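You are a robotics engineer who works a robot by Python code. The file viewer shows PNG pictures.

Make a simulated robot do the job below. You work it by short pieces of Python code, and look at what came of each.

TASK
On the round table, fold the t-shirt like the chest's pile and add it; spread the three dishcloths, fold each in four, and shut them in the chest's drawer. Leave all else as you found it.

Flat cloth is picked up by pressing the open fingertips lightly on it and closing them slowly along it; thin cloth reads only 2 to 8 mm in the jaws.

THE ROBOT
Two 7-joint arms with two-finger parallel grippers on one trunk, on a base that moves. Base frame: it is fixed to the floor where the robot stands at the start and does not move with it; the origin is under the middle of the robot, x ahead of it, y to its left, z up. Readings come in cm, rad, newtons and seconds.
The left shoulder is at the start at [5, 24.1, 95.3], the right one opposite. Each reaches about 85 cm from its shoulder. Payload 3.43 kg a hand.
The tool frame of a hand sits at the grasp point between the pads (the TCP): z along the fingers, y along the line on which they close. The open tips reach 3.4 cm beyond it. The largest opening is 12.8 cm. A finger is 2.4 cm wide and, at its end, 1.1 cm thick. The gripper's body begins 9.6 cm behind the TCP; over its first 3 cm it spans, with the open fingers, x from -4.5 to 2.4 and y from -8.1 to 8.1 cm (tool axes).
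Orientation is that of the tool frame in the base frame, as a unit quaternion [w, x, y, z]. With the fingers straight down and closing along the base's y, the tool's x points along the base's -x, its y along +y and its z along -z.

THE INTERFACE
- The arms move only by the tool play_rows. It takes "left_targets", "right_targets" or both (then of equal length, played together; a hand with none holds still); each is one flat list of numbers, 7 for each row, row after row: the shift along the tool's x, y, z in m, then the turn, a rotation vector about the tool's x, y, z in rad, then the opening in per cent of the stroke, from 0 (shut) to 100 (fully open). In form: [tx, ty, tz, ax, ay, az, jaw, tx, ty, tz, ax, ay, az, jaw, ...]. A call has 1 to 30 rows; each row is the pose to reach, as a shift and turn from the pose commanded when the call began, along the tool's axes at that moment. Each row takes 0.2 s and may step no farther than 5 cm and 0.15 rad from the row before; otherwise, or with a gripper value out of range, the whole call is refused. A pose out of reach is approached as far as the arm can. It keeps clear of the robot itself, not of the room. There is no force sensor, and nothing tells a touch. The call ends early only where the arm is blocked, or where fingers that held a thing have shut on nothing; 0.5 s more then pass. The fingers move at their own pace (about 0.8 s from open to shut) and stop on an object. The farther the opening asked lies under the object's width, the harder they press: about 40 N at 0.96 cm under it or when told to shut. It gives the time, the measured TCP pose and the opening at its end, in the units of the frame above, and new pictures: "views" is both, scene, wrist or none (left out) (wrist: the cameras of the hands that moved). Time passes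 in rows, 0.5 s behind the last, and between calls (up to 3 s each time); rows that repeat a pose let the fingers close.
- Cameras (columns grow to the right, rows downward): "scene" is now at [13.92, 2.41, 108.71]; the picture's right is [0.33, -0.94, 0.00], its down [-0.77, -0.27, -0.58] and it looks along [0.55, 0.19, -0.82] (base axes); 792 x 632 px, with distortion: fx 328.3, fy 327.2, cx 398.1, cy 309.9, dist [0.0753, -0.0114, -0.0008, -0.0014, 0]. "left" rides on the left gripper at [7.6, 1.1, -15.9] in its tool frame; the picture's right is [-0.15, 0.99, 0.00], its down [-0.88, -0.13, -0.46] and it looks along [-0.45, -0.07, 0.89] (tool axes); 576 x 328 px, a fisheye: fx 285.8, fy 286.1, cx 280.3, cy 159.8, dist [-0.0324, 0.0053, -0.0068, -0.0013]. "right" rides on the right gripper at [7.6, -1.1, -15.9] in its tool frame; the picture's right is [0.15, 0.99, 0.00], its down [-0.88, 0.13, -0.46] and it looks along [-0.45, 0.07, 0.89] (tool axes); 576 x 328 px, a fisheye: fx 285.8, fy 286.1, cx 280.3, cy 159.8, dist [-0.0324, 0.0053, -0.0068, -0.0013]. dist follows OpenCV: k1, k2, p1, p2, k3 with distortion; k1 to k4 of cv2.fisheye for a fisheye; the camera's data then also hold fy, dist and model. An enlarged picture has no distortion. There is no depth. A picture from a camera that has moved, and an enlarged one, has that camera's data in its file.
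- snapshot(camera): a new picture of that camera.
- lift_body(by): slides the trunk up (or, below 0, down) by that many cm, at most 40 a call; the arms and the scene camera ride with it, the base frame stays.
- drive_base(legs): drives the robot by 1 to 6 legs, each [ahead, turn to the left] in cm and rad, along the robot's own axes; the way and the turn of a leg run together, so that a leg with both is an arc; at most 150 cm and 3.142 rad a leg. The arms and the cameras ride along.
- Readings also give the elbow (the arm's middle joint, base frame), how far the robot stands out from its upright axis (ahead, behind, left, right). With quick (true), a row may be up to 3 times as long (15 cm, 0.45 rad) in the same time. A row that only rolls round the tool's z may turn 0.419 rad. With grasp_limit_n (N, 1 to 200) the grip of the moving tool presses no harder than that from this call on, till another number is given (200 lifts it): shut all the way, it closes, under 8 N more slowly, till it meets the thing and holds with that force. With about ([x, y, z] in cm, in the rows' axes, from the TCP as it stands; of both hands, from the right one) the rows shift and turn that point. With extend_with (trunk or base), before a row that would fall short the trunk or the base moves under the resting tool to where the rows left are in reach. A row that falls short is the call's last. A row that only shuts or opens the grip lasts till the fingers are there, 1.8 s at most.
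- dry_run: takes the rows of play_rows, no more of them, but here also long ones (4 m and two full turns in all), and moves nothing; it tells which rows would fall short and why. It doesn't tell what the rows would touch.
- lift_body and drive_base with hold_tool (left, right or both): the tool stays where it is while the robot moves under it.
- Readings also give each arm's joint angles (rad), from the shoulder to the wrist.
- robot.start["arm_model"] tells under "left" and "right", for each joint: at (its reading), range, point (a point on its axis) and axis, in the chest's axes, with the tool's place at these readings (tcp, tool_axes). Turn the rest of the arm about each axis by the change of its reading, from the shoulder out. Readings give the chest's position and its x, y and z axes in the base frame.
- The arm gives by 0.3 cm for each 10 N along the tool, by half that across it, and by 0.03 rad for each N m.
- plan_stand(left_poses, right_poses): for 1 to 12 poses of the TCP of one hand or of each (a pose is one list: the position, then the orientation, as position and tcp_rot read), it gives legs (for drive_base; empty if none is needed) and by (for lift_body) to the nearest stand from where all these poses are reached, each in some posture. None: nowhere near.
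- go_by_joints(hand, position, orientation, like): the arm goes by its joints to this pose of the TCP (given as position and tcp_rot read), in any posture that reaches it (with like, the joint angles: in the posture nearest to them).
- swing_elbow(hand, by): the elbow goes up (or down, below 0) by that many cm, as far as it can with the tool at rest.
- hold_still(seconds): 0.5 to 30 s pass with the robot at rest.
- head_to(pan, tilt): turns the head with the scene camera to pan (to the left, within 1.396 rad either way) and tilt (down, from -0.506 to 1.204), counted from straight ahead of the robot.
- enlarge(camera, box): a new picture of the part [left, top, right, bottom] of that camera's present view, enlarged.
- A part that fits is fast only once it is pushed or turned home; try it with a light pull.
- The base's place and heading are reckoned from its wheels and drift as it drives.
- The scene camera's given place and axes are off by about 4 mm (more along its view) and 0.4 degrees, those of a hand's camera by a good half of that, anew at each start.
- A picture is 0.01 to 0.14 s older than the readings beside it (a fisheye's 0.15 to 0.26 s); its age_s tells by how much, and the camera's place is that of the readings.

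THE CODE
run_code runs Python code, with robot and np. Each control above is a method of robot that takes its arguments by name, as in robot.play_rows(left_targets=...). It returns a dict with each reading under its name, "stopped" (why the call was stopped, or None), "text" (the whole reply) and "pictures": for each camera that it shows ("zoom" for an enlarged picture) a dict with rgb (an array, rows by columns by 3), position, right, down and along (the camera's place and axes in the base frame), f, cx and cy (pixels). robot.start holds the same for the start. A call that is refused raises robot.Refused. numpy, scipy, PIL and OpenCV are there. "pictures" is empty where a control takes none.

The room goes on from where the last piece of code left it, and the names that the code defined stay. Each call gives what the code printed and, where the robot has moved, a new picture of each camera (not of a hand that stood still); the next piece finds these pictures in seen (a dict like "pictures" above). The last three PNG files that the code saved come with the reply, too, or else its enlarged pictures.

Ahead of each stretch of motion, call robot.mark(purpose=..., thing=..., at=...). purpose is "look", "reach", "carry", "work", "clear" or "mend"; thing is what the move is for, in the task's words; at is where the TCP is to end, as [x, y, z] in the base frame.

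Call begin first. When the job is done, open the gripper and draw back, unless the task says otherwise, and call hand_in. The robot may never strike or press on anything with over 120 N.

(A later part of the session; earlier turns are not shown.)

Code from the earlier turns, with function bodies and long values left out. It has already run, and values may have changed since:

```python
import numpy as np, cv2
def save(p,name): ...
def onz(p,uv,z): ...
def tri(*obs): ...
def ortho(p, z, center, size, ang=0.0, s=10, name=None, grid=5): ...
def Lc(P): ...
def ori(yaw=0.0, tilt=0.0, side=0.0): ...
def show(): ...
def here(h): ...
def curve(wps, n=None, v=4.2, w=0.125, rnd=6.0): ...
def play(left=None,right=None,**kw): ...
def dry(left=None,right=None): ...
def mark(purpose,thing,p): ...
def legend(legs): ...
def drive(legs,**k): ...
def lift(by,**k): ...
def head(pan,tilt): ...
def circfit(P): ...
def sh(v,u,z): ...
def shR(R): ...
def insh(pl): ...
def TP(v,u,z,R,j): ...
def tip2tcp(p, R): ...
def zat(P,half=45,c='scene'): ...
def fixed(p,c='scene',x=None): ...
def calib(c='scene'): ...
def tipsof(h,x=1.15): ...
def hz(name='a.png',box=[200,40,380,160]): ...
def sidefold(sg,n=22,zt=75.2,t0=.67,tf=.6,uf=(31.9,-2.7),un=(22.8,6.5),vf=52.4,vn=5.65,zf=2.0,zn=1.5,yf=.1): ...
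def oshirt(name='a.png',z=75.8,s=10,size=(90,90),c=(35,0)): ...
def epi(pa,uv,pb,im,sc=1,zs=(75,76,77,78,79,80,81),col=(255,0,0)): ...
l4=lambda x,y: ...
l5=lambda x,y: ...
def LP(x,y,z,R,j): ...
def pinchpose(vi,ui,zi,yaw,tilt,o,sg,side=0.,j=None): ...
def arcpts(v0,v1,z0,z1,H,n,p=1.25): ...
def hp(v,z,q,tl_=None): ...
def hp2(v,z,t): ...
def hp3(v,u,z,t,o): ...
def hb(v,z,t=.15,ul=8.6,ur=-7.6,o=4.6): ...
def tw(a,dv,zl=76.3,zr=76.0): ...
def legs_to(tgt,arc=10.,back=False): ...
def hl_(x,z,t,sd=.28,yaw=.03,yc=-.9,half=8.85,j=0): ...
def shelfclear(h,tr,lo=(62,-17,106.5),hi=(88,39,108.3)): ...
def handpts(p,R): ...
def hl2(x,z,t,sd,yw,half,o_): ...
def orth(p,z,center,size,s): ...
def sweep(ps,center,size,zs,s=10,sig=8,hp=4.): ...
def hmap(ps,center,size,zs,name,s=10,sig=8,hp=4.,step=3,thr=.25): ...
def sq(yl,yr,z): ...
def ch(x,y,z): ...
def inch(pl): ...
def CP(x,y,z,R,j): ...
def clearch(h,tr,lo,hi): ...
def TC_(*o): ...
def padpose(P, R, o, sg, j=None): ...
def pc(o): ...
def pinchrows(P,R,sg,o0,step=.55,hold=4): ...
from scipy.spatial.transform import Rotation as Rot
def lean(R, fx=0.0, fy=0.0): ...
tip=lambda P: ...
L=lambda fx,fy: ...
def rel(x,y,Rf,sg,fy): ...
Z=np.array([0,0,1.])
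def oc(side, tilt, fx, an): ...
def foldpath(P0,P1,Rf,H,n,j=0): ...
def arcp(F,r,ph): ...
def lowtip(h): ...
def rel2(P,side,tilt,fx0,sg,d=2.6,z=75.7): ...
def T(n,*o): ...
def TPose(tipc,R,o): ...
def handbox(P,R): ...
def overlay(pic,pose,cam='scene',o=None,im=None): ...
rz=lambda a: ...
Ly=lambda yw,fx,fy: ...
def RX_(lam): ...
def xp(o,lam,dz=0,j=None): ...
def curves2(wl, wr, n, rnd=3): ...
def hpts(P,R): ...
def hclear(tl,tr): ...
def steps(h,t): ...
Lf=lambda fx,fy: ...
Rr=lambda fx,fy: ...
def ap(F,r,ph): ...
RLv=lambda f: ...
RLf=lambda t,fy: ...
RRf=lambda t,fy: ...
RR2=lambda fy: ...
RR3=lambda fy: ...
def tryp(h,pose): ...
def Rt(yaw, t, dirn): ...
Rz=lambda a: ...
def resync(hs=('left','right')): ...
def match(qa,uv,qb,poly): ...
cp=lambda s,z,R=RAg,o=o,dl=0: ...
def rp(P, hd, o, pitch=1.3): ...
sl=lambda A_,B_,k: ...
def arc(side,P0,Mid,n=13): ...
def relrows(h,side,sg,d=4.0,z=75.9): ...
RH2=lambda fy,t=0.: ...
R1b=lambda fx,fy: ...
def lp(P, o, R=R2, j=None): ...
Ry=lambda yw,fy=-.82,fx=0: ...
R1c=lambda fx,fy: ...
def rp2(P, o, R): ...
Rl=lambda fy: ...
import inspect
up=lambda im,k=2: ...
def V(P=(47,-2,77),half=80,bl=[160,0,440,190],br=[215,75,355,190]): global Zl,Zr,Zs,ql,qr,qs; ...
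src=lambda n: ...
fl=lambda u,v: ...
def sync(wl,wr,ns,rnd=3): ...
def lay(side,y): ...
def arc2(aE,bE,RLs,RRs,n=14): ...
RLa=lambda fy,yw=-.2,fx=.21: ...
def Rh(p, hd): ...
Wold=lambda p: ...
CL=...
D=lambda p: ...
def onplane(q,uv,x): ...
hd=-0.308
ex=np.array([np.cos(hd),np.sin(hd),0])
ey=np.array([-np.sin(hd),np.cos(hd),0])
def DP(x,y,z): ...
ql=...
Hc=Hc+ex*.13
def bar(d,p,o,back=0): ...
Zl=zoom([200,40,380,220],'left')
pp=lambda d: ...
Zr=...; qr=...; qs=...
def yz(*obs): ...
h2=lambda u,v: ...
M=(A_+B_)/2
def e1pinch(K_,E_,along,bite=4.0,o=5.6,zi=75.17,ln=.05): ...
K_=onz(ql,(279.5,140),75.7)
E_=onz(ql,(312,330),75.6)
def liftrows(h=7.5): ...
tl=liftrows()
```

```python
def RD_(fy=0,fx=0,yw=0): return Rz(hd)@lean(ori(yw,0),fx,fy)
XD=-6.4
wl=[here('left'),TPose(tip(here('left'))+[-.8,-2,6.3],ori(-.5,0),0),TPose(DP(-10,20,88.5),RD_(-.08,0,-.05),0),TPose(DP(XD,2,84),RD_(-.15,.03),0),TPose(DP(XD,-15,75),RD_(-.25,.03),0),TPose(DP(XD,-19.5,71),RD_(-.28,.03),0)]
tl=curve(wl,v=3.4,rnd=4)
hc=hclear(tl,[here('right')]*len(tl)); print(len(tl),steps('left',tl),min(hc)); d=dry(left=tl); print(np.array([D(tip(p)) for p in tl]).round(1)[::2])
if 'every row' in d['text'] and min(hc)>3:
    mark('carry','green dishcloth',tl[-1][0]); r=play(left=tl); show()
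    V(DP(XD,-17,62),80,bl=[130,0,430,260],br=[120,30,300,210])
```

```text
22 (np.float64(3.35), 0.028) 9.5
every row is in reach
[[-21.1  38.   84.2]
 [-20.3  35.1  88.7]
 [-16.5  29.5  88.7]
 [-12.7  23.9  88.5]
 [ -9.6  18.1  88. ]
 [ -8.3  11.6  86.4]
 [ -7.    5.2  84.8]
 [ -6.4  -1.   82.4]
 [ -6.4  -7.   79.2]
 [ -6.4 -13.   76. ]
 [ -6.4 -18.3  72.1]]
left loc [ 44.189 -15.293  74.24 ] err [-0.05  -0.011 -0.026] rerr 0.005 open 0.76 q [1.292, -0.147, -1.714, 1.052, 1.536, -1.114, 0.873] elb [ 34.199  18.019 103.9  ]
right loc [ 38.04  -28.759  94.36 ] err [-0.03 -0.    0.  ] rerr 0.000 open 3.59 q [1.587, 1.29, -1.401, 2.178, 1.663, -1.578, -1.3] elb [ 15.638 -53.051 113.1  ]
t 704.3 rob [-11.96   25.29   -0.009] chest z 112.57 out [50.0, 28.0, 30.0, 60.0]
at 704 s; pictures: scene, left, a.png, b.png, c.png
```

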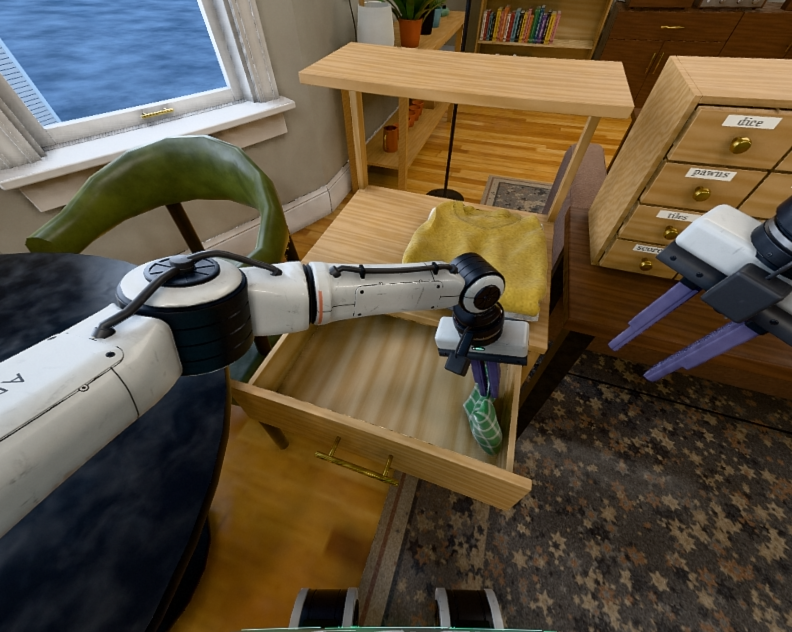

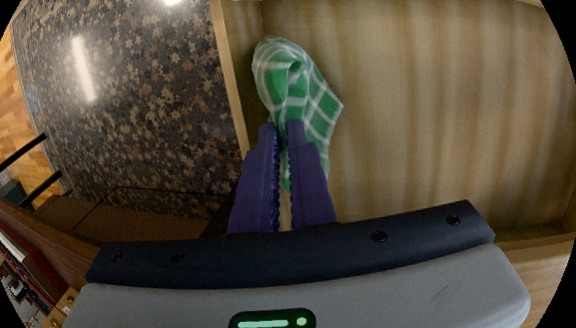

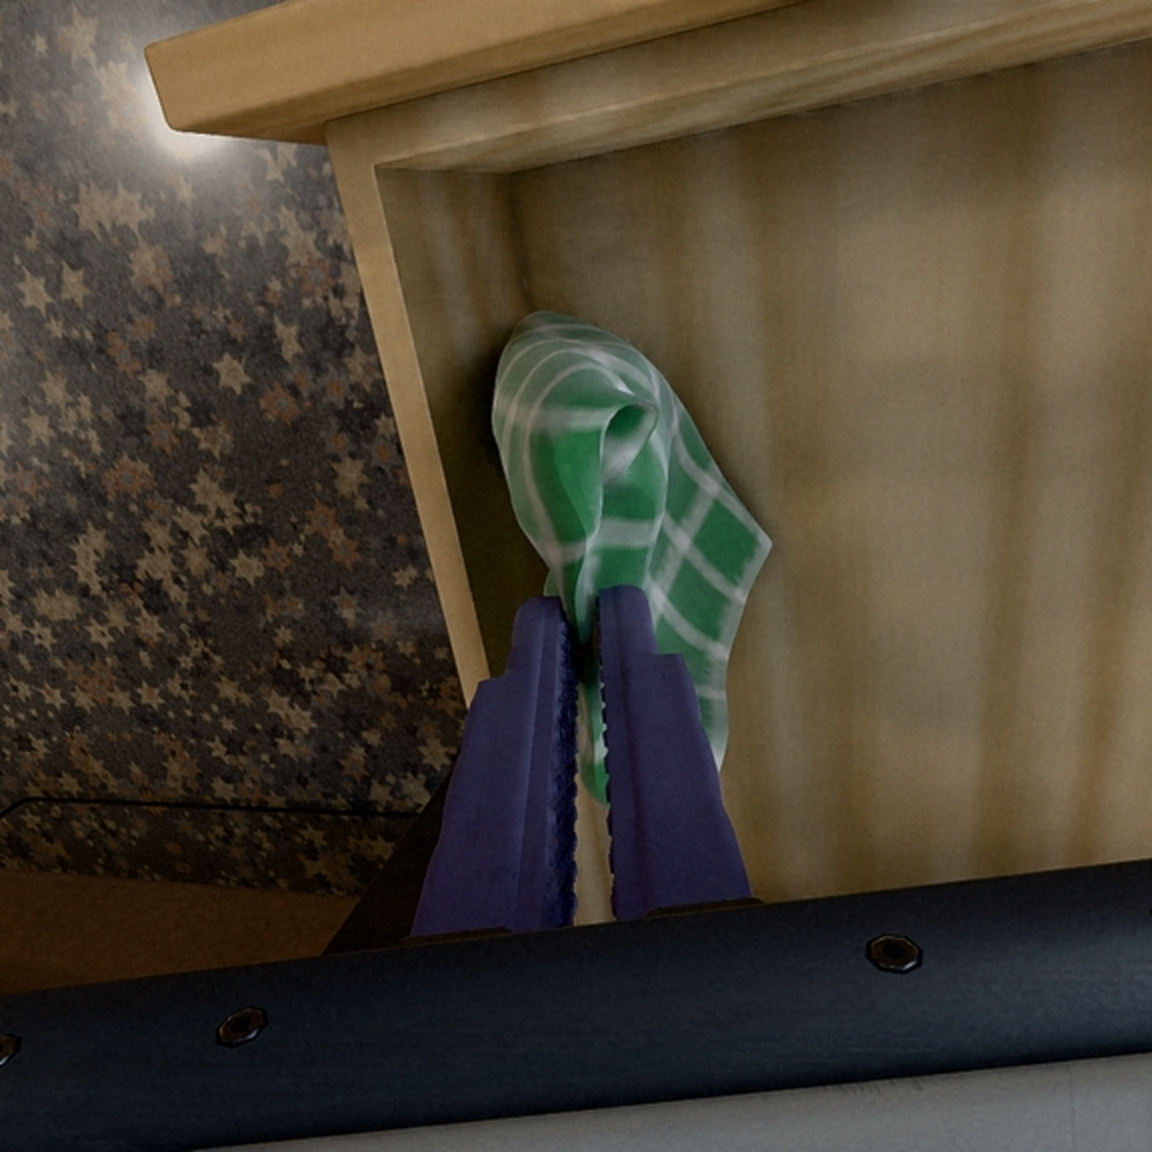

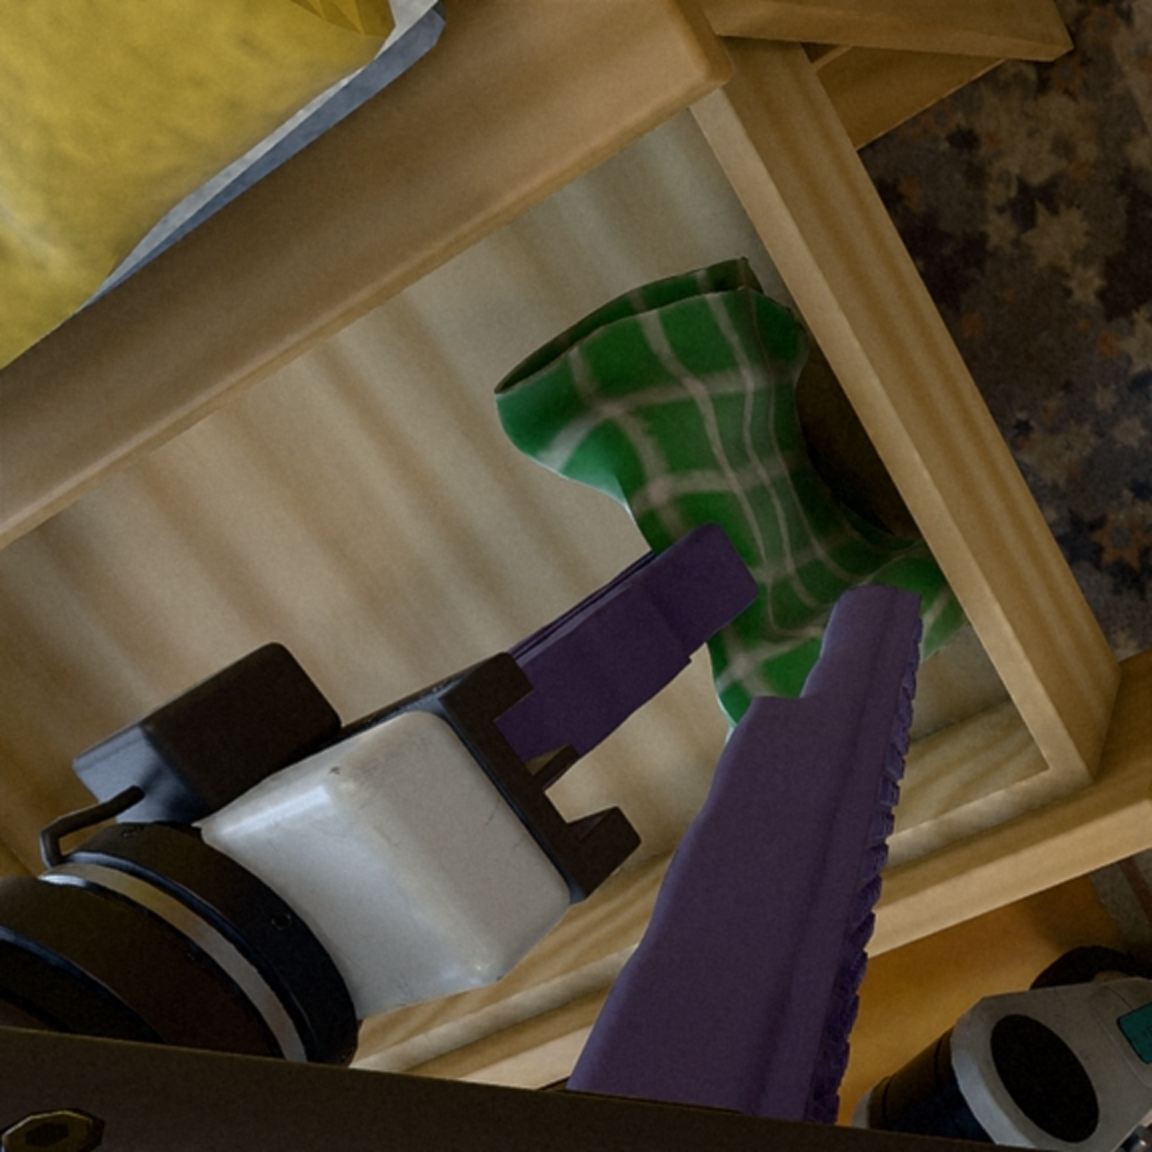

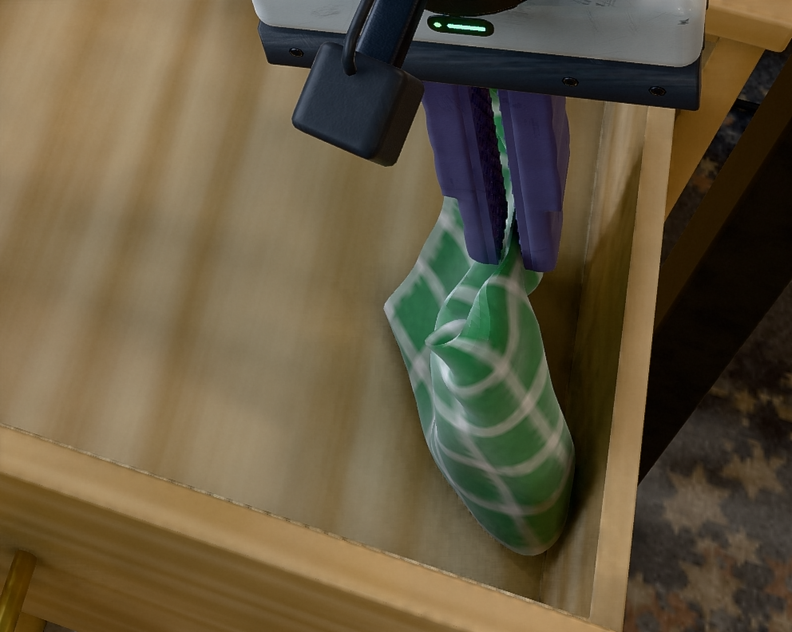

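```python
Ct=T('top inner corner',(ql,h2(376,166)),(qr,h2(1047,768)),(qs,(587,617))); print(D(Ct))
for z in (55.5,56,56.5,57,57.5): print(z,D(onz(ql,h2(510,173),z)),D(onz(qs,(543,590),z)),D(onz(qr,h2(1010,703),z)))
print(D(T('bulge',(ql,h2(772,543)),(qs,(385,305)))), D(T('e2 bottom',(ql,h2(540,312)),(qs,(528,555)))))
```

```text
top inner corner [ 32.27 -17.5   66.73] [0.06, 0.04, 0.07]
[-17.23 -24.31  66.73]
55.5 [-17.4  -24.89  55.5 ] [-12.77 -24.73  55.5 ] [-17.85 -20.48  55.5 ]
56 [-17.36 -24.72  56.  ] [-12.95 -24.64  56.  ] [-17.71 -20.65  56.  ]
56.5 [-17.32 -24.55  56.5 ] [-13.14 -24.56  56.5 ] [-17.57 -20.81  56.5 ]
57 [-17.28 -24.38  57.  ] [-13.32 -24.47  57.  ] [-17.43 -20.98  57.  ]
57.5 [-17.24 -24.2   57.5 ] [-13.5  -24.38  57.5 ] [-17.29 -21.15  57.5 ]
bulge [ 46.59 -13.42  59.92] [0.02, 0.02]
e2 bottom [ 36.53 -17.82  59.38] [0.01, 0.01]
[ -4.83 -16.07  59.92] [-13.08 -23.32  59.38]
at 704 s; pictures: none, as the robot has not moved
```

```python
FZ=57.0
pts=[(-20.3,69.8,-.28),(-19.6,68.5,-.28),(-17.8,67.1,-.28),(-15.6,65.4,-.28),(-13.3,63.4,-.28),(-11.1,61.4,-.28),(-9.1,59.7,-.28),(-7.5,58.7,-.28),(-6.5,58.4,-.28)]
tl=[TPose(DP(XD,y,z),RD_(fy,.02),0) for y,z,fy in pts]
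print(steps('left',tl)); d=dry(left=tl)
if 'every row' in d['text']:
    mark('carry','green dishcloth',tl[-1][0]); r=play(left=tl); show()
    V(DP(XD,-11,58),70,bl=[110,0,410,260],br=[120,30,300,210])
```

```text
(np.float64(3.05), 0.01)
every row is in reach
left loc [48.218 -2.876 61.63 ] err [ 0.005  0.028 -0.037] rerr 0.004 open 0.76 q [1.079, 0.051, -1.728, 0.881, 1.543, -0.963, 0.492] elb [32.234 24.111 97.6  ]
right loc [ 38.03  -28.759  94.36 ] err [-0.04 -0.01  0.  ] rerr 0.000 open 3.59 q [1.588, 1.292, -1.4, 2.176, 1.665, -1.58, -1.3] elb [ 15.638 -53.041 113.   ]
t 707.2 rob [-11.96   25.28   -0.009] chest z 112.51 out [55.0, 28.0, 30.0, 60.0]
at 707 s; pictures: scene, left, a.png, b.png, c.png
```

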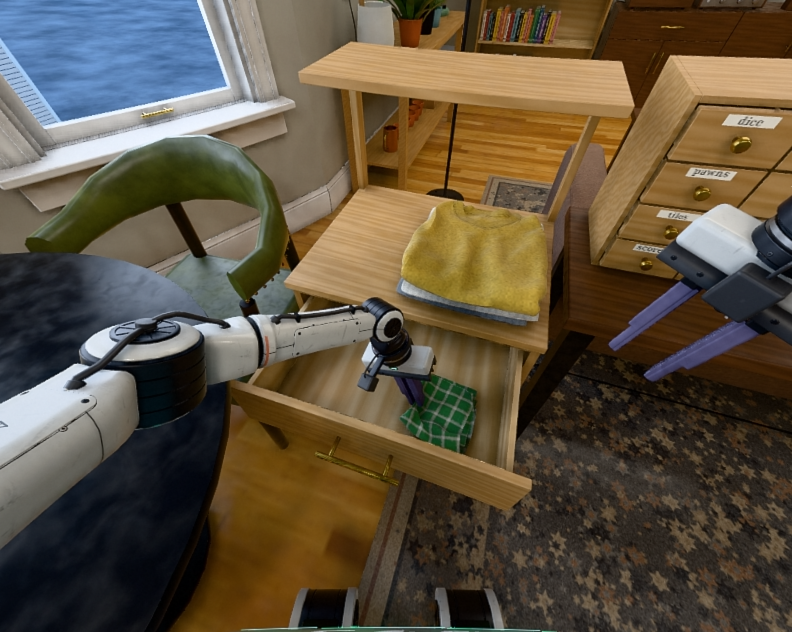

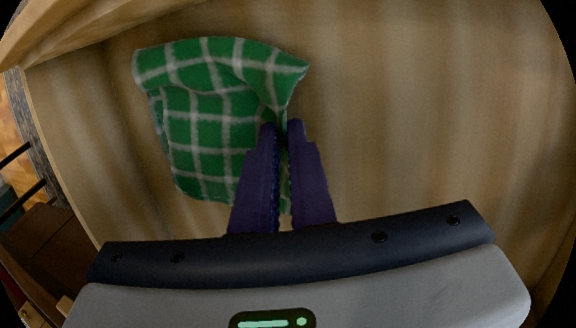

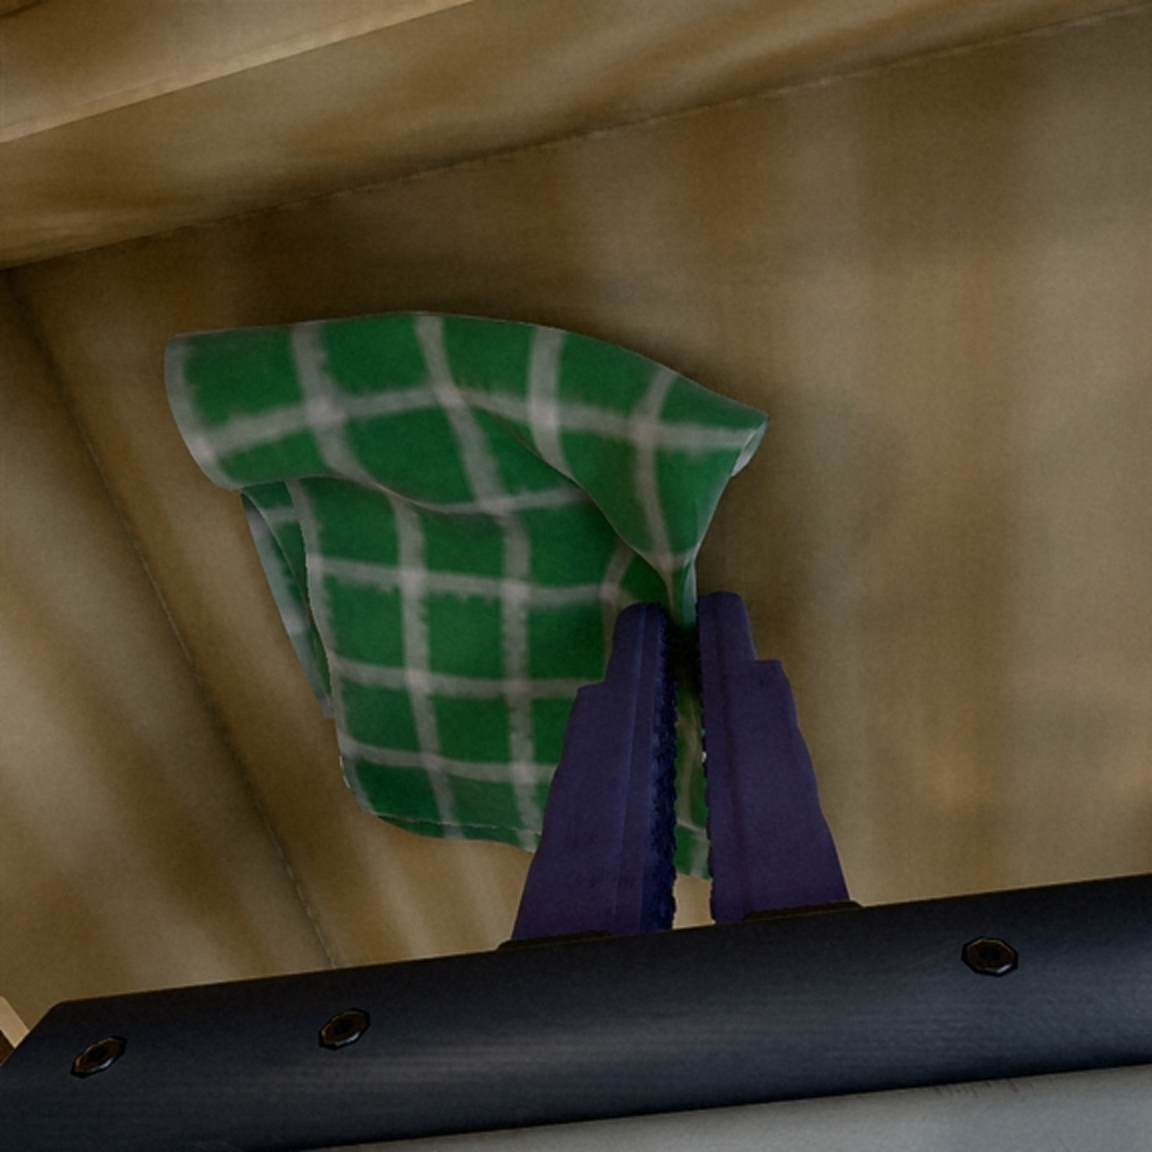

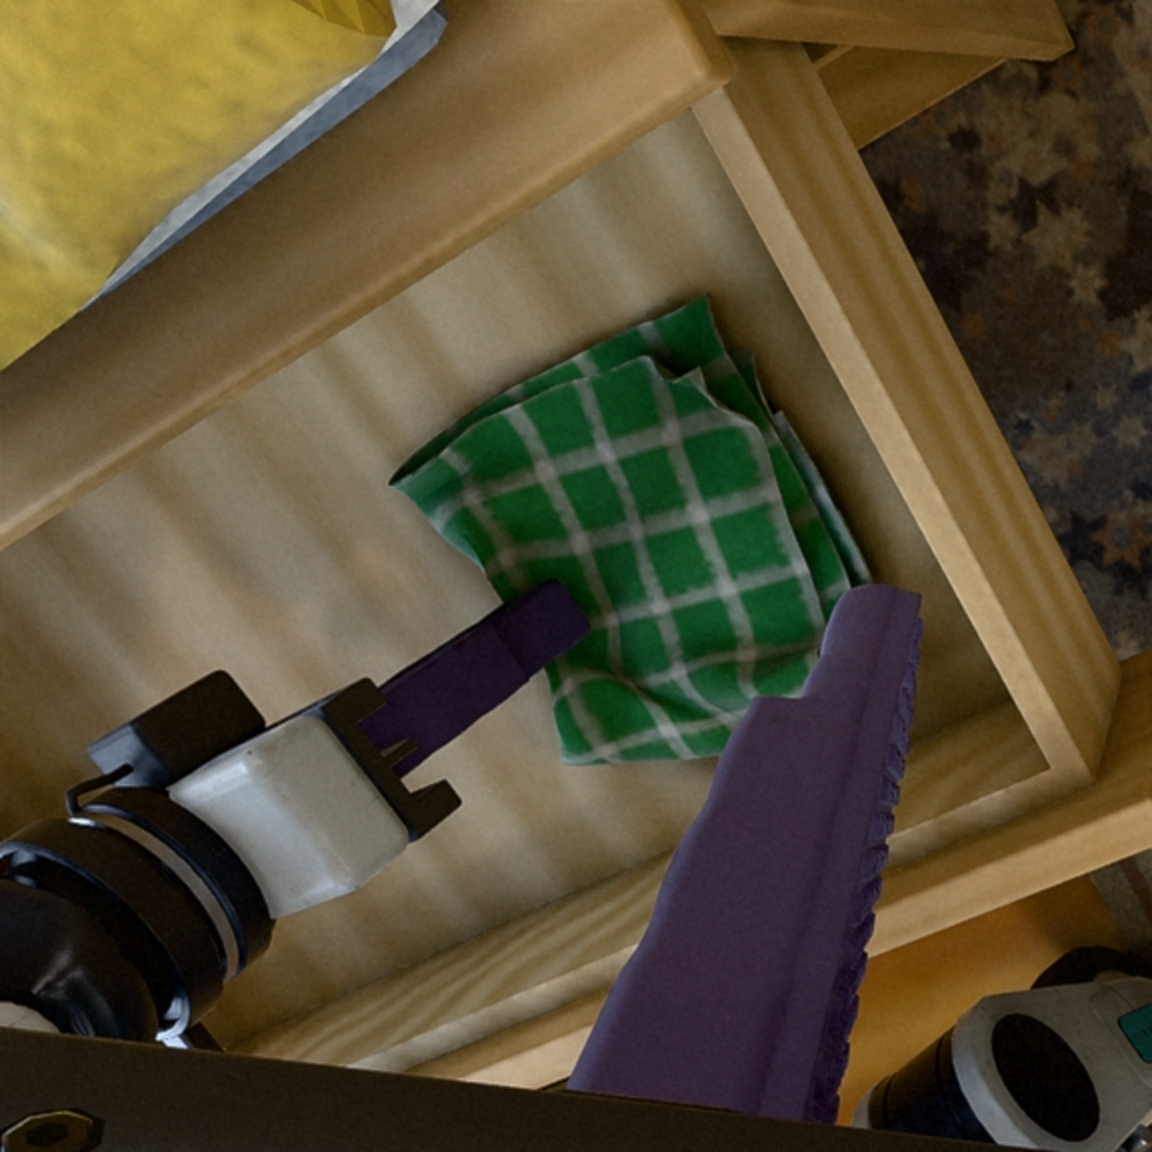

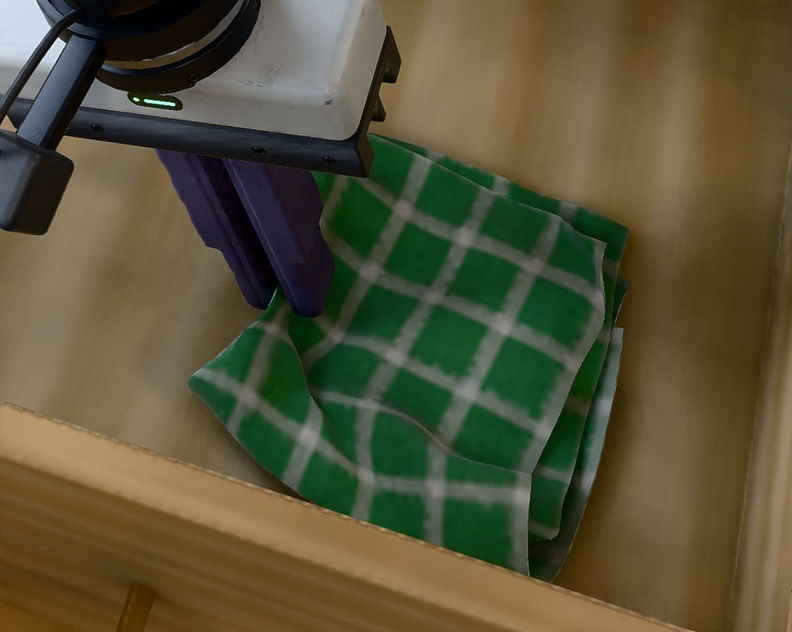

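```python
def release(y0,z=58.3,fy0=-.28,dd=3.8):
    pp_=lambda y,z_,o,fy:padpose(DP(XD,y,z_),RD_(fy,.02),o,-1)
    return [pp_(y0-.4,z+.1,1.7,fy0*.75),pp_(y0-.4,z,3.0,fy0*.3),pp_(y0+dd*.15,z-.05,3.4,-.02),pp_(y0+dd*.5,z-.1,3.4,0),pp_(y0+dd*.85,z-.05,3.4,0),pp_(y0+dd*1.05,z+.8,3.4,0),pp_(y0+dd*1.15,z+3.5,3.6,0)]
tl=release(-6.5); print(steps('left',tl)); d=dry(left=tl)
if 'every row' in d['text']:
    mark('clear','green dishcloth',tl[-1][0]); r=play(left=tl); show()
    V(DP(XD,-11,58),70,bl=[90,0,390,260],br=[120,30,300,210])
```

```text
(np.float64(2.74), 0.126)
every row is in reach
left loc [49.894  2.019 65.23 ] err [-0.05  -0.015  0.008] rerr 0.005 open 3.66 q [1.25, 0.059, -1.892, 1.028, 1.438, -1.108, 0.742] elb [ 34.342  24.43  102.1  ]
right loc [ 38.031 -28.779  94.34 ] err [-0.04 -0.03 -0.02] rerr 0.002 open 3.59 q [1.587, 1.292, -1.401, 2.176, 1.665, -1.58, -1.3] elb [ 15.638 -53.041 113.   ]
t 709.2 rob [-11.96   25.28   -0.009] chest z 112.51 out [54.0, 28.0, 31.0, 60.0]
at 709 s; pictures: scene, left, a.png, b.png, c.png
```

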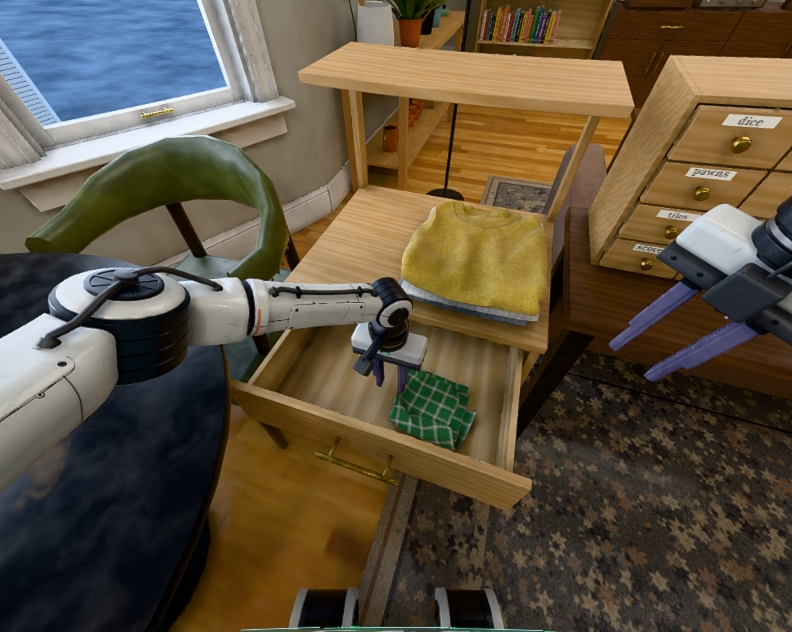

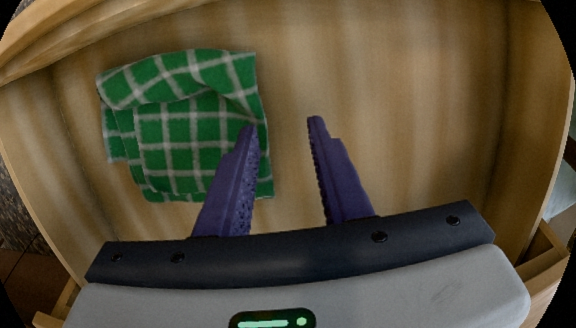

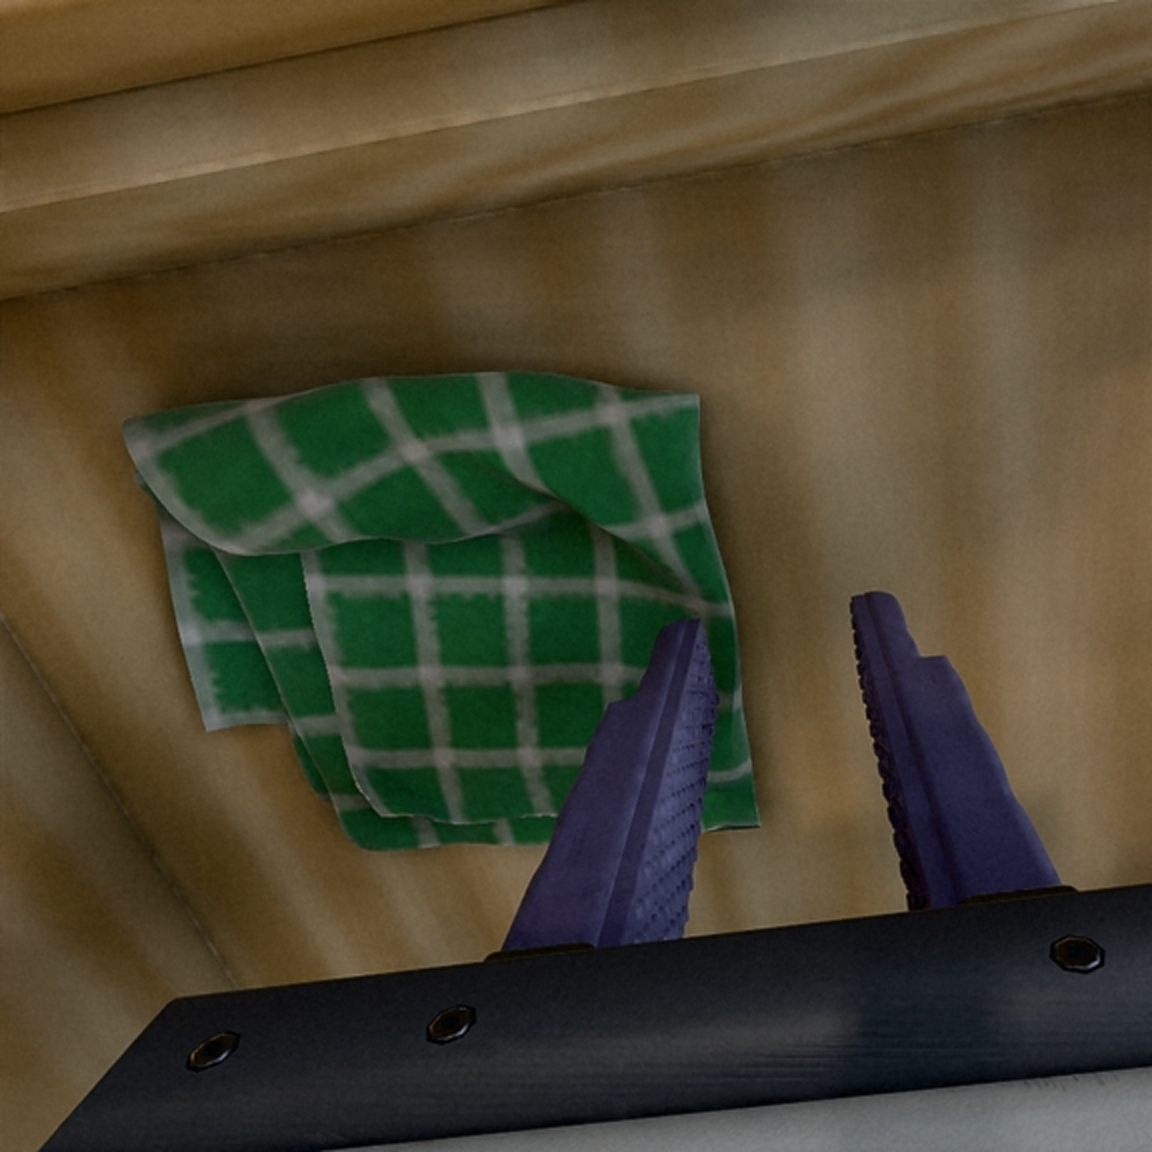

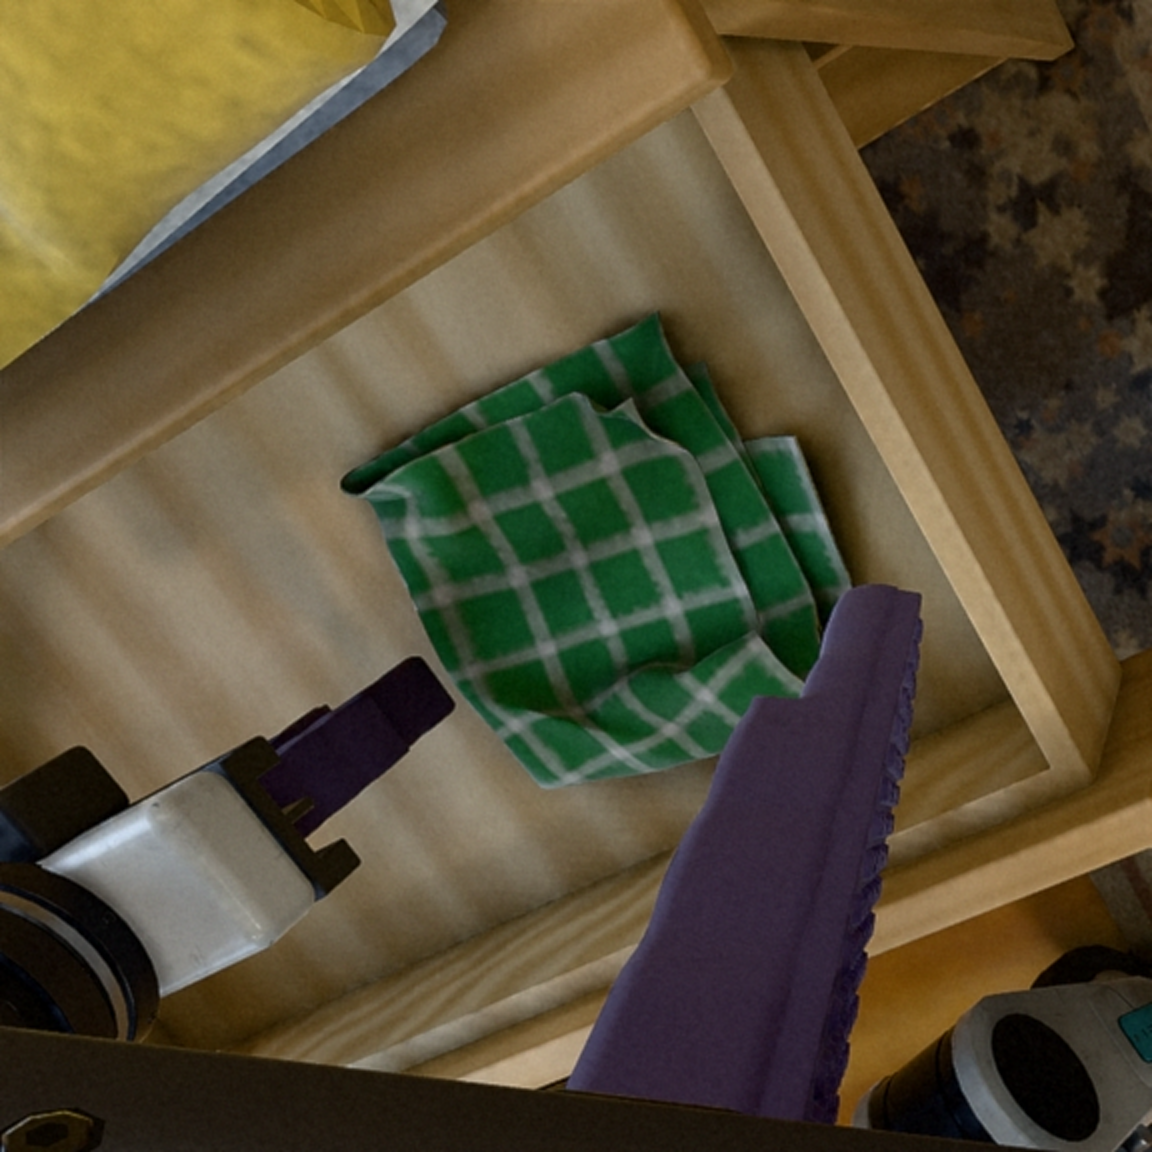

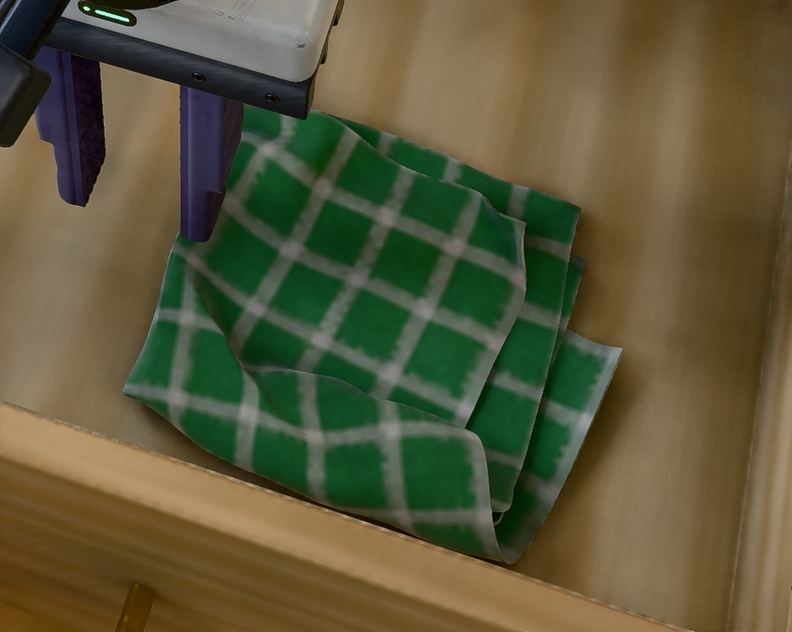

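```python
for n,a,b,c in [('c1',(485,195),(582,393),(385,817)),('c2',(580,207),(658,312),(358,848)),('c3',(586,262),(703,362),(328,800)),('c4',(622,348),(793,436),(207,731)),('K',(123,392),(548,788),(699,394)),('E',None,(342,485),(761,826))]:
    o=[(qr,h2(*b)),(ql,h2(*c))]+([(qs,a)] if a else []); P,e=tri(*o); print(n,D(P),e)
print(D(onz(qs,(512,563),57.5)))
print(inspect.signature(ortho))
ortho(qs,57.6,DP(-6.4,-10,0)[:2],(28,24),hd,30,'a.png',5); ortho(ql,57.6,DP(-6.4,-10,0)[:2],(28,24),hd,30,'b.png',5)
```

```text
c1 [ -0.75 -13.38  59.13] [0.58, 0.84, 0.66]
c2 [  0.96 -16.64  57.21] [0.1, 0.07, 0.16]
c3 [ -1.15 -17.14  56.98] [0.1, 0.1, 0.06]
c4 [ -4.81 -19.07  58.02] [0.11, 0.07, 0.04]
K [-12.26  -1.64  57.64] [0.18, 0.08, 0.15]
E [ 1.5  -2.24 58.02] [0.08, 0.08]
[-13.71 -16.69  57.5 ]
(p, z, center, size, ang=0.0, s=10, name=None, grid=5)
at 709 s; pictures: a.png, b.png
```

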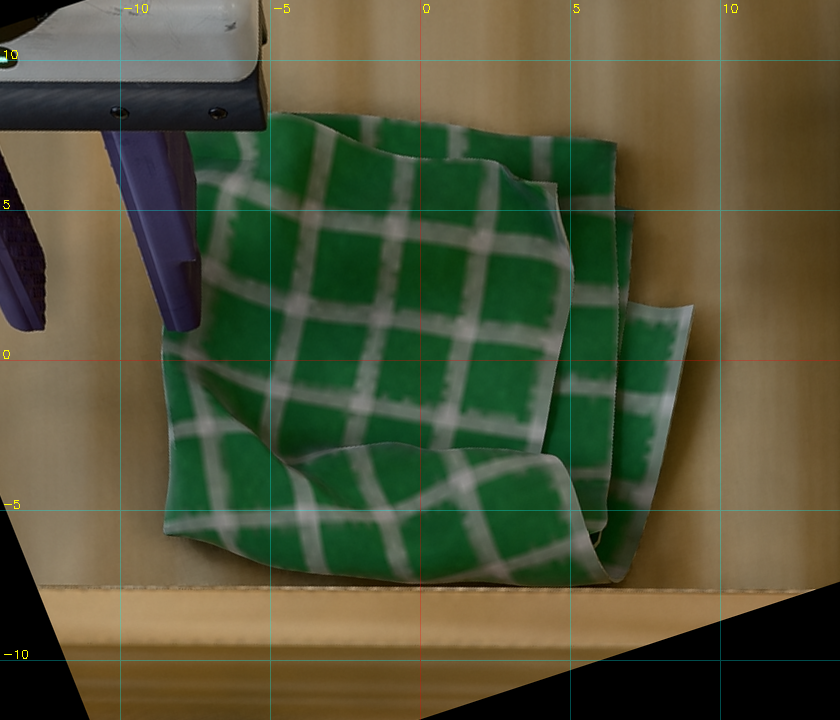

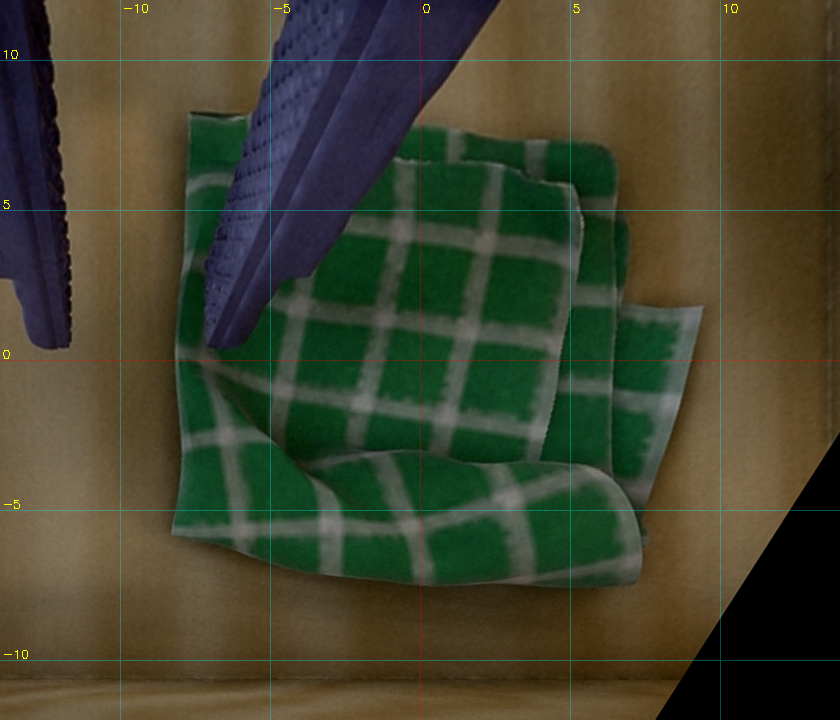

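```python
def boxd(P,lo,hi):
    return np.linalg.norm(np.maximum(np.maximum(np.array(lo)-P,P-np.array(hi)),0),axis=1).min()
DO=24.
def envclear(pose):
    P=hpts(pose[0],pose[1]); P=np.c_[(P-Hc)@ex,(P-Hc)@ey,P[:,2]]
    B={'slab':((3.56,-28,72.6),(50,27.6,75.1)),'pile':((5.8,-26,75),(40,4.5,83)),'front':((3.97-DO,-27.7,54.8),(5.7-DO,27.7,69.9)),'fw':((5.7-DO,-25.6,55),(6.8-DO,25.6,66.7)),'rw':((5.7-DO,-25.6,55),(30,-24.3,66.7)),'lw':((5.7-DO,24.3,55),(30,25.6,66.7))}
    return {k:round(float(boxd(P,*v)),1) for k,v in B.items()}
def two(A,B,tau):  # right hand: outer pad centres at A (bottom corner) and B (upper corners), D frame
    A=np.array(A,float);B=np.array(B,float); u=B-A; L=np.linalg.norm(u); u/=L; h_=np.arctan2(u[1],u[0])
    R=Rz(hd)@Rz(h_)@Rot.from_rotvec([0,-np.arcsin(u[2]),0]).as_matrix()@ori(np.pi/2,-tau)
    c=(A+B)/2; return (tip2tcp(DP(*c),R),R,pc(L-1.0))
for tau in (.15,.2,.25,.3):
    for A,B in (((-6.5,-18.0,57.1),(-.4,-11.2,57.3)),((-2.4,-18.0,57.1),(-.4,-12.2,57.3))):
        g=two(A,B,tau); print(tau,envclear(g),(Rz(-hd)@g[1][:,2]).round(2),(Rz(-hd)@g[1][:,0]).round(2),D(tip(g)))
print(np.unique(hpts(np.zeros(3),np.eye(3)).round(1),axis=0))
```

```text
0.15 {'slab': 0.4, 'pile': 0.6, 'front': 4.2, 'fw': 4.0, 'rw': 4.1, 'lw': 28.6} [ 0.13 -0.08 -0.99] [ 0.73 -0.66  0.15] [ -2.61 -15.36  57.37]
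0.15 {'slab': 0.5, 'pile': 0.0, 'front': 8.0, 'fw': 7.5, 'rw': 3.2, 'lw': 29.5} [ 0.15 -0.02 -0.99] [ 0.93 -0.33  0.15] [ -0.33 -15.47  57.37]
0.2 {'slab': 1.0, 'pile': 1.3, 'front': 3.7, 'fw': 3.5, 'rw': 4.4, 'lw': 28.2} [ 0.16 -0.12 -0.98] [ 0.73 -0.66  0.2 ] [ -2.61 -15.36  57.43]
0.2 {'slab': 0.9, 'pile': 0.0, 'front': 7.2, 'fw': 6.8, 'rw': 3.2, 'lw': 29.3} [ 0.2  -0.03 -0.98] [ 0.92 -0.33  0.2 ] [ -0.34 -15.47  57.43]
0.25 {'slab': 1.6, 'pile': 2.0, 'front': 3.0, 'fw': 2.9, 'rw': 4.6, 'lw': 27.7} [ 0.2  -0.15 -0.97] [ 0.72 -0.65  0.25] [ -2.62 -15.35  57.48]
0.25 {'slab': 1.7, 'pile': 0.0, 'front': 6.5, 'fw': 6.2, 'rw': 3.1, 'lw': 29.1} [ 0.24 -0.05 -0.97] [ 0.91 -0.32  0.25] [ -0.35 -15.47  57.48]
0.3 {'slab': 2.2, 'pile': 2.7, 'front': 2.4, 'fw': 2.4, 'rw': 4.9, 'lw': 27.1} [ 0.23 -0.18 -0.96] [ 0.71 -0.64  0.3 ] [ -2.64 -15.34  57.54]
0.3 {'slab': 2.1, 'pile': 0.6, 'front': 5.8, 'fw': 5.6, 'rw': 3.1, 'lw': 28.9} [ 0.29 -0.07 -0.95] [ 0.9  -0.32  0.3 ] [ -0.36 -15.47  57.54]
[[ -5.3  -8.9 -14. ]
 [ -5.3  -8.9 -12. ]
 [ -5.3  -8.9  -9.6]
 [ -5.3  -5.9 -14. ]
 [ -5.3  -5.9 -12. ]
 [ -5.3  -5.9  -9.6]
 [ -5.3  -3.  -14. ]
 [ -5.3  -3.  -12. ]
 [ -5.3  -3.   -9.6]
 [ -5.3   0.  -14. ]
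 [ -5.3   0.  -12. ]
 [ -5.3   0.   -9.6]
 [ -5.3   3.  -14. ]
 [ -5.3   3.  -12. ]
 [ -5.3   3.   -9.6]
 [ -5.3   5.9 -14. ]
 [ -5.3   5.9 -12. ]
 [ -5.3   5.9  -9.6]
 [ -5.3   8.9 -14. ]
 [ -5.3   8.9 -12. ]
 [ -5.3   8.9  -9.6]
 [ -4.   -4.  -24. ]
 [ -4.   -4.  -18. ]
 [ -4.    4.  -24. ]
 [ -4.    4.  -18. ]
 [ -1.5  -8.9 -14. ]
 [ -1.5  -8.9 -12. ]
 [ -1.5  -8.9  -9.6]
 [ -1.5  -5.9 -14. ]
 [ -1.5  -5.9 -12. ]
 [ -1.5  -5.9  -9.6]
 [ -1.5  -3.  -14. ]
 [ -1.5  -3.  -12. ]
 [ -1.5  -3.   -9.6]
 [ -1.5   0.  -14. ]
 [ -1.5   0.  -12. ]
 [ -1.5   0.   -9.6]
 [ -1.5   3.  -14. ]
 [ -1.5   3.  -12. ]
 [ -1.5   3.   -9.6]
 [ -1.5   5.9 -14. ]
 [ -1.5   5.9 -12. ]
 [ -1.5   5.9  -9.6]
 [ -1.5   8.9 -14. ]
 [ -1.5   8.9 -12. ]
 [ -1.5   8.9  -9.6]
 [  0.    0.   -8. ]
 [  0.    0.   -4. ]
 [  0.    0.    0. ]
 [  0.    0.    3.4]
 [  2.4  -8.9 -14. ]
 [  2.4  -8.9 -12. ]
 [  2.4  -8.9  -9.6]
 [  2.4  -5.9 -14. ]
 [  2.4  -5.9 -12. ]
 [  2.4  -5.9  -9.6]
 [  2.4  -3.  -14. ]
 [  2.4  -3.  -12. ]
 [  2.4  -3.   -9.6]
 [  2.4   0.  -14. ]
 [  2.4   0.  -12. ]
 [  2.4   0.   -9.6]
 [  2.4   3.  -14. ]
 [  2.4   3.  -12. ]
 [  2.4   3.   -9.6]
 [  2.4   5.9 -14. ]
 [  2.4   5.9 -12. ]
 [  2.4   5.9  -9.6]
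 [  2.4   8.9 -14. ]
 [  2.4   8.9 -12. ]
 [  2.4   8.9  -9.6]
 [  4.   -4.  -24. ]
 [  4.   -4.  -18. ]
 [  4.    4.  -24. ]
 [  4.    4.  -18. ]
 [  6.   -3.5 -20. ]
 [  6.   -3.5 -17. ]
 [  6.   -3.5 -14. ]
 [  6.    3.5 -20. ]
 [  6.    3.5 -17. ]
 [  6.    3.5 -14. ]
 [ 10.5  -3.5 -20. ]
 [ 10.5  -3.5 -17. ]
 [ 10.5  -3.5 -14. ]
 [ 10.5   3.5 -20. ]
 [ 10.5   3.5 -17. ]
 [ 10.5   3.5 -14. ]]
at 709 s; pictures: none, as the robot has not moved
```

```python
A0,B0=np.array((-6.5,-18.0,57.1)),np.array((-.5,-11.2,57.3))
g=two(A0+Z*2.2,B0+Z*2.2,.32)
wr=[here('right'),(g[0]+DP(-3.5,-5,27)-DP(0,0,0),sl(here('right')[1],g[1],.7),pc(6)),(g[0]+DP(-2,-1,14)-DP(0,0,0),g[1],g[2]),g]
A_,B_=[Lc(p) for p in CL['blue']]; yb=np.arctan2(*(A_-B_)[1::-1]); Rb=ori(yb,0); Mb=(A_+B_)/2; print(yb,Mb)
wl=[here('left'),TPose(DP(-8,4,76),RD_(0,.03),3.8),TPose(DP(-17,20,85),RD_(0.02,.03,-.05),4.5),TPose((25,46,86),ori(-.45,0),5.3),TPose(Mb-Rb[:,1]*1.3+Z*7.5,Rb,5.6)]
tl=curve(wl,v=4.2,rnd=4); n=len(tl); tr=[here('right')]*5+curve(wr,n=n-5,v=1e4,w=1e4,rnd=4)
hc=hclear(tl,tr); print(n,steps('left',tl),steps('right',tr),min(hc)); d=dry(left=tl,right=tr)
for t in (tl,tr):
    E=[envclear(p) for p in t]; print({k:min(e[k] for e in E) for k in E[0]})
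```

```text
-0.5276662453548953 [14.182 57.244 75.   ]
21 (np.float64(4.1), 0.02) (np.float64(3.15), 0.033) 23.1
every row is in reach
{'slab': 5.3, 'pile': 7.3, 'front': 11.0, 'fw': 10.3, 'rw': 18.5, 'lw': 18.0}
{'slab': 1.9, 'pile': 3.1, 'front': 2.8, 'fw': 3.9, 'rw': 5.4, 'lw': 27.4}
at 709 s; pictures: scene
```

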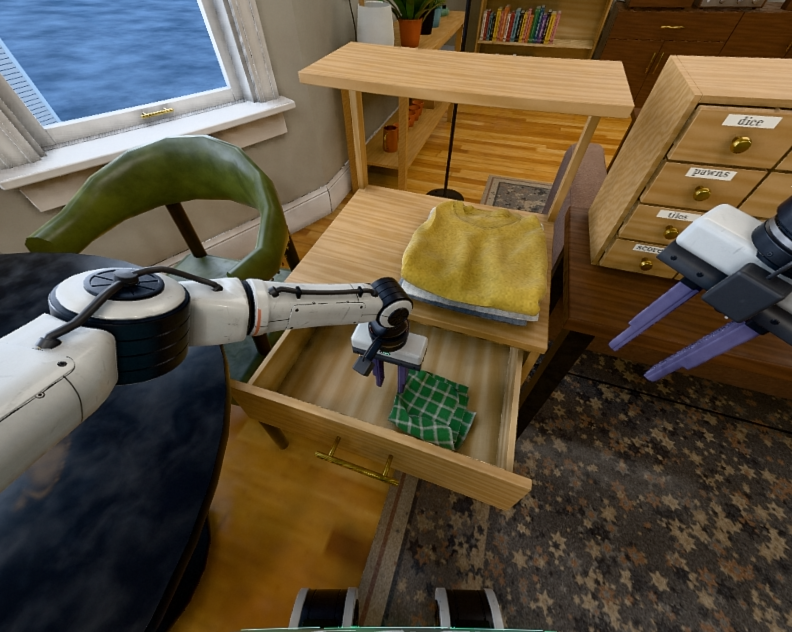

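```python
mark('mend','green dishcloth',tr[-1][0]); r=play(left=tl,right=tr); show()
V(DP(-5,-12,58),60,bl=[130,0,430,280],br=[140,20,420,260])
im=overlay(Zr,two(A0,B0,.32),'right'); save(up(im),'b.png')
```

```text
left loc [13.515 56.204 85.97 ] err [-0.013  0.083  0.07 ] rerr 0.004 open 5.57 q [1.759, 2.365, -1.731, 2.135, 1.442, -1.618, -0.756] elb [-15.269  47.585 108.4  ]
right loc [ 48.205 -12.527  62.98 ] err [-0.039 -0.05  -0.008] rerr 0.004 open 8.19 q [1.101, 0.29, -1.789, 1.33, 0.906, -1.33, -0.836] elb [ 31.938 -30.694  98.5  ]
t 714.0 rob [-11.96   25.28   -0.009] chest z 112.55 out [54.0, 28.0, 63.0, 38.0]
at 714 s; pictures: scene, right, left, a.png, c.png, b.png
```

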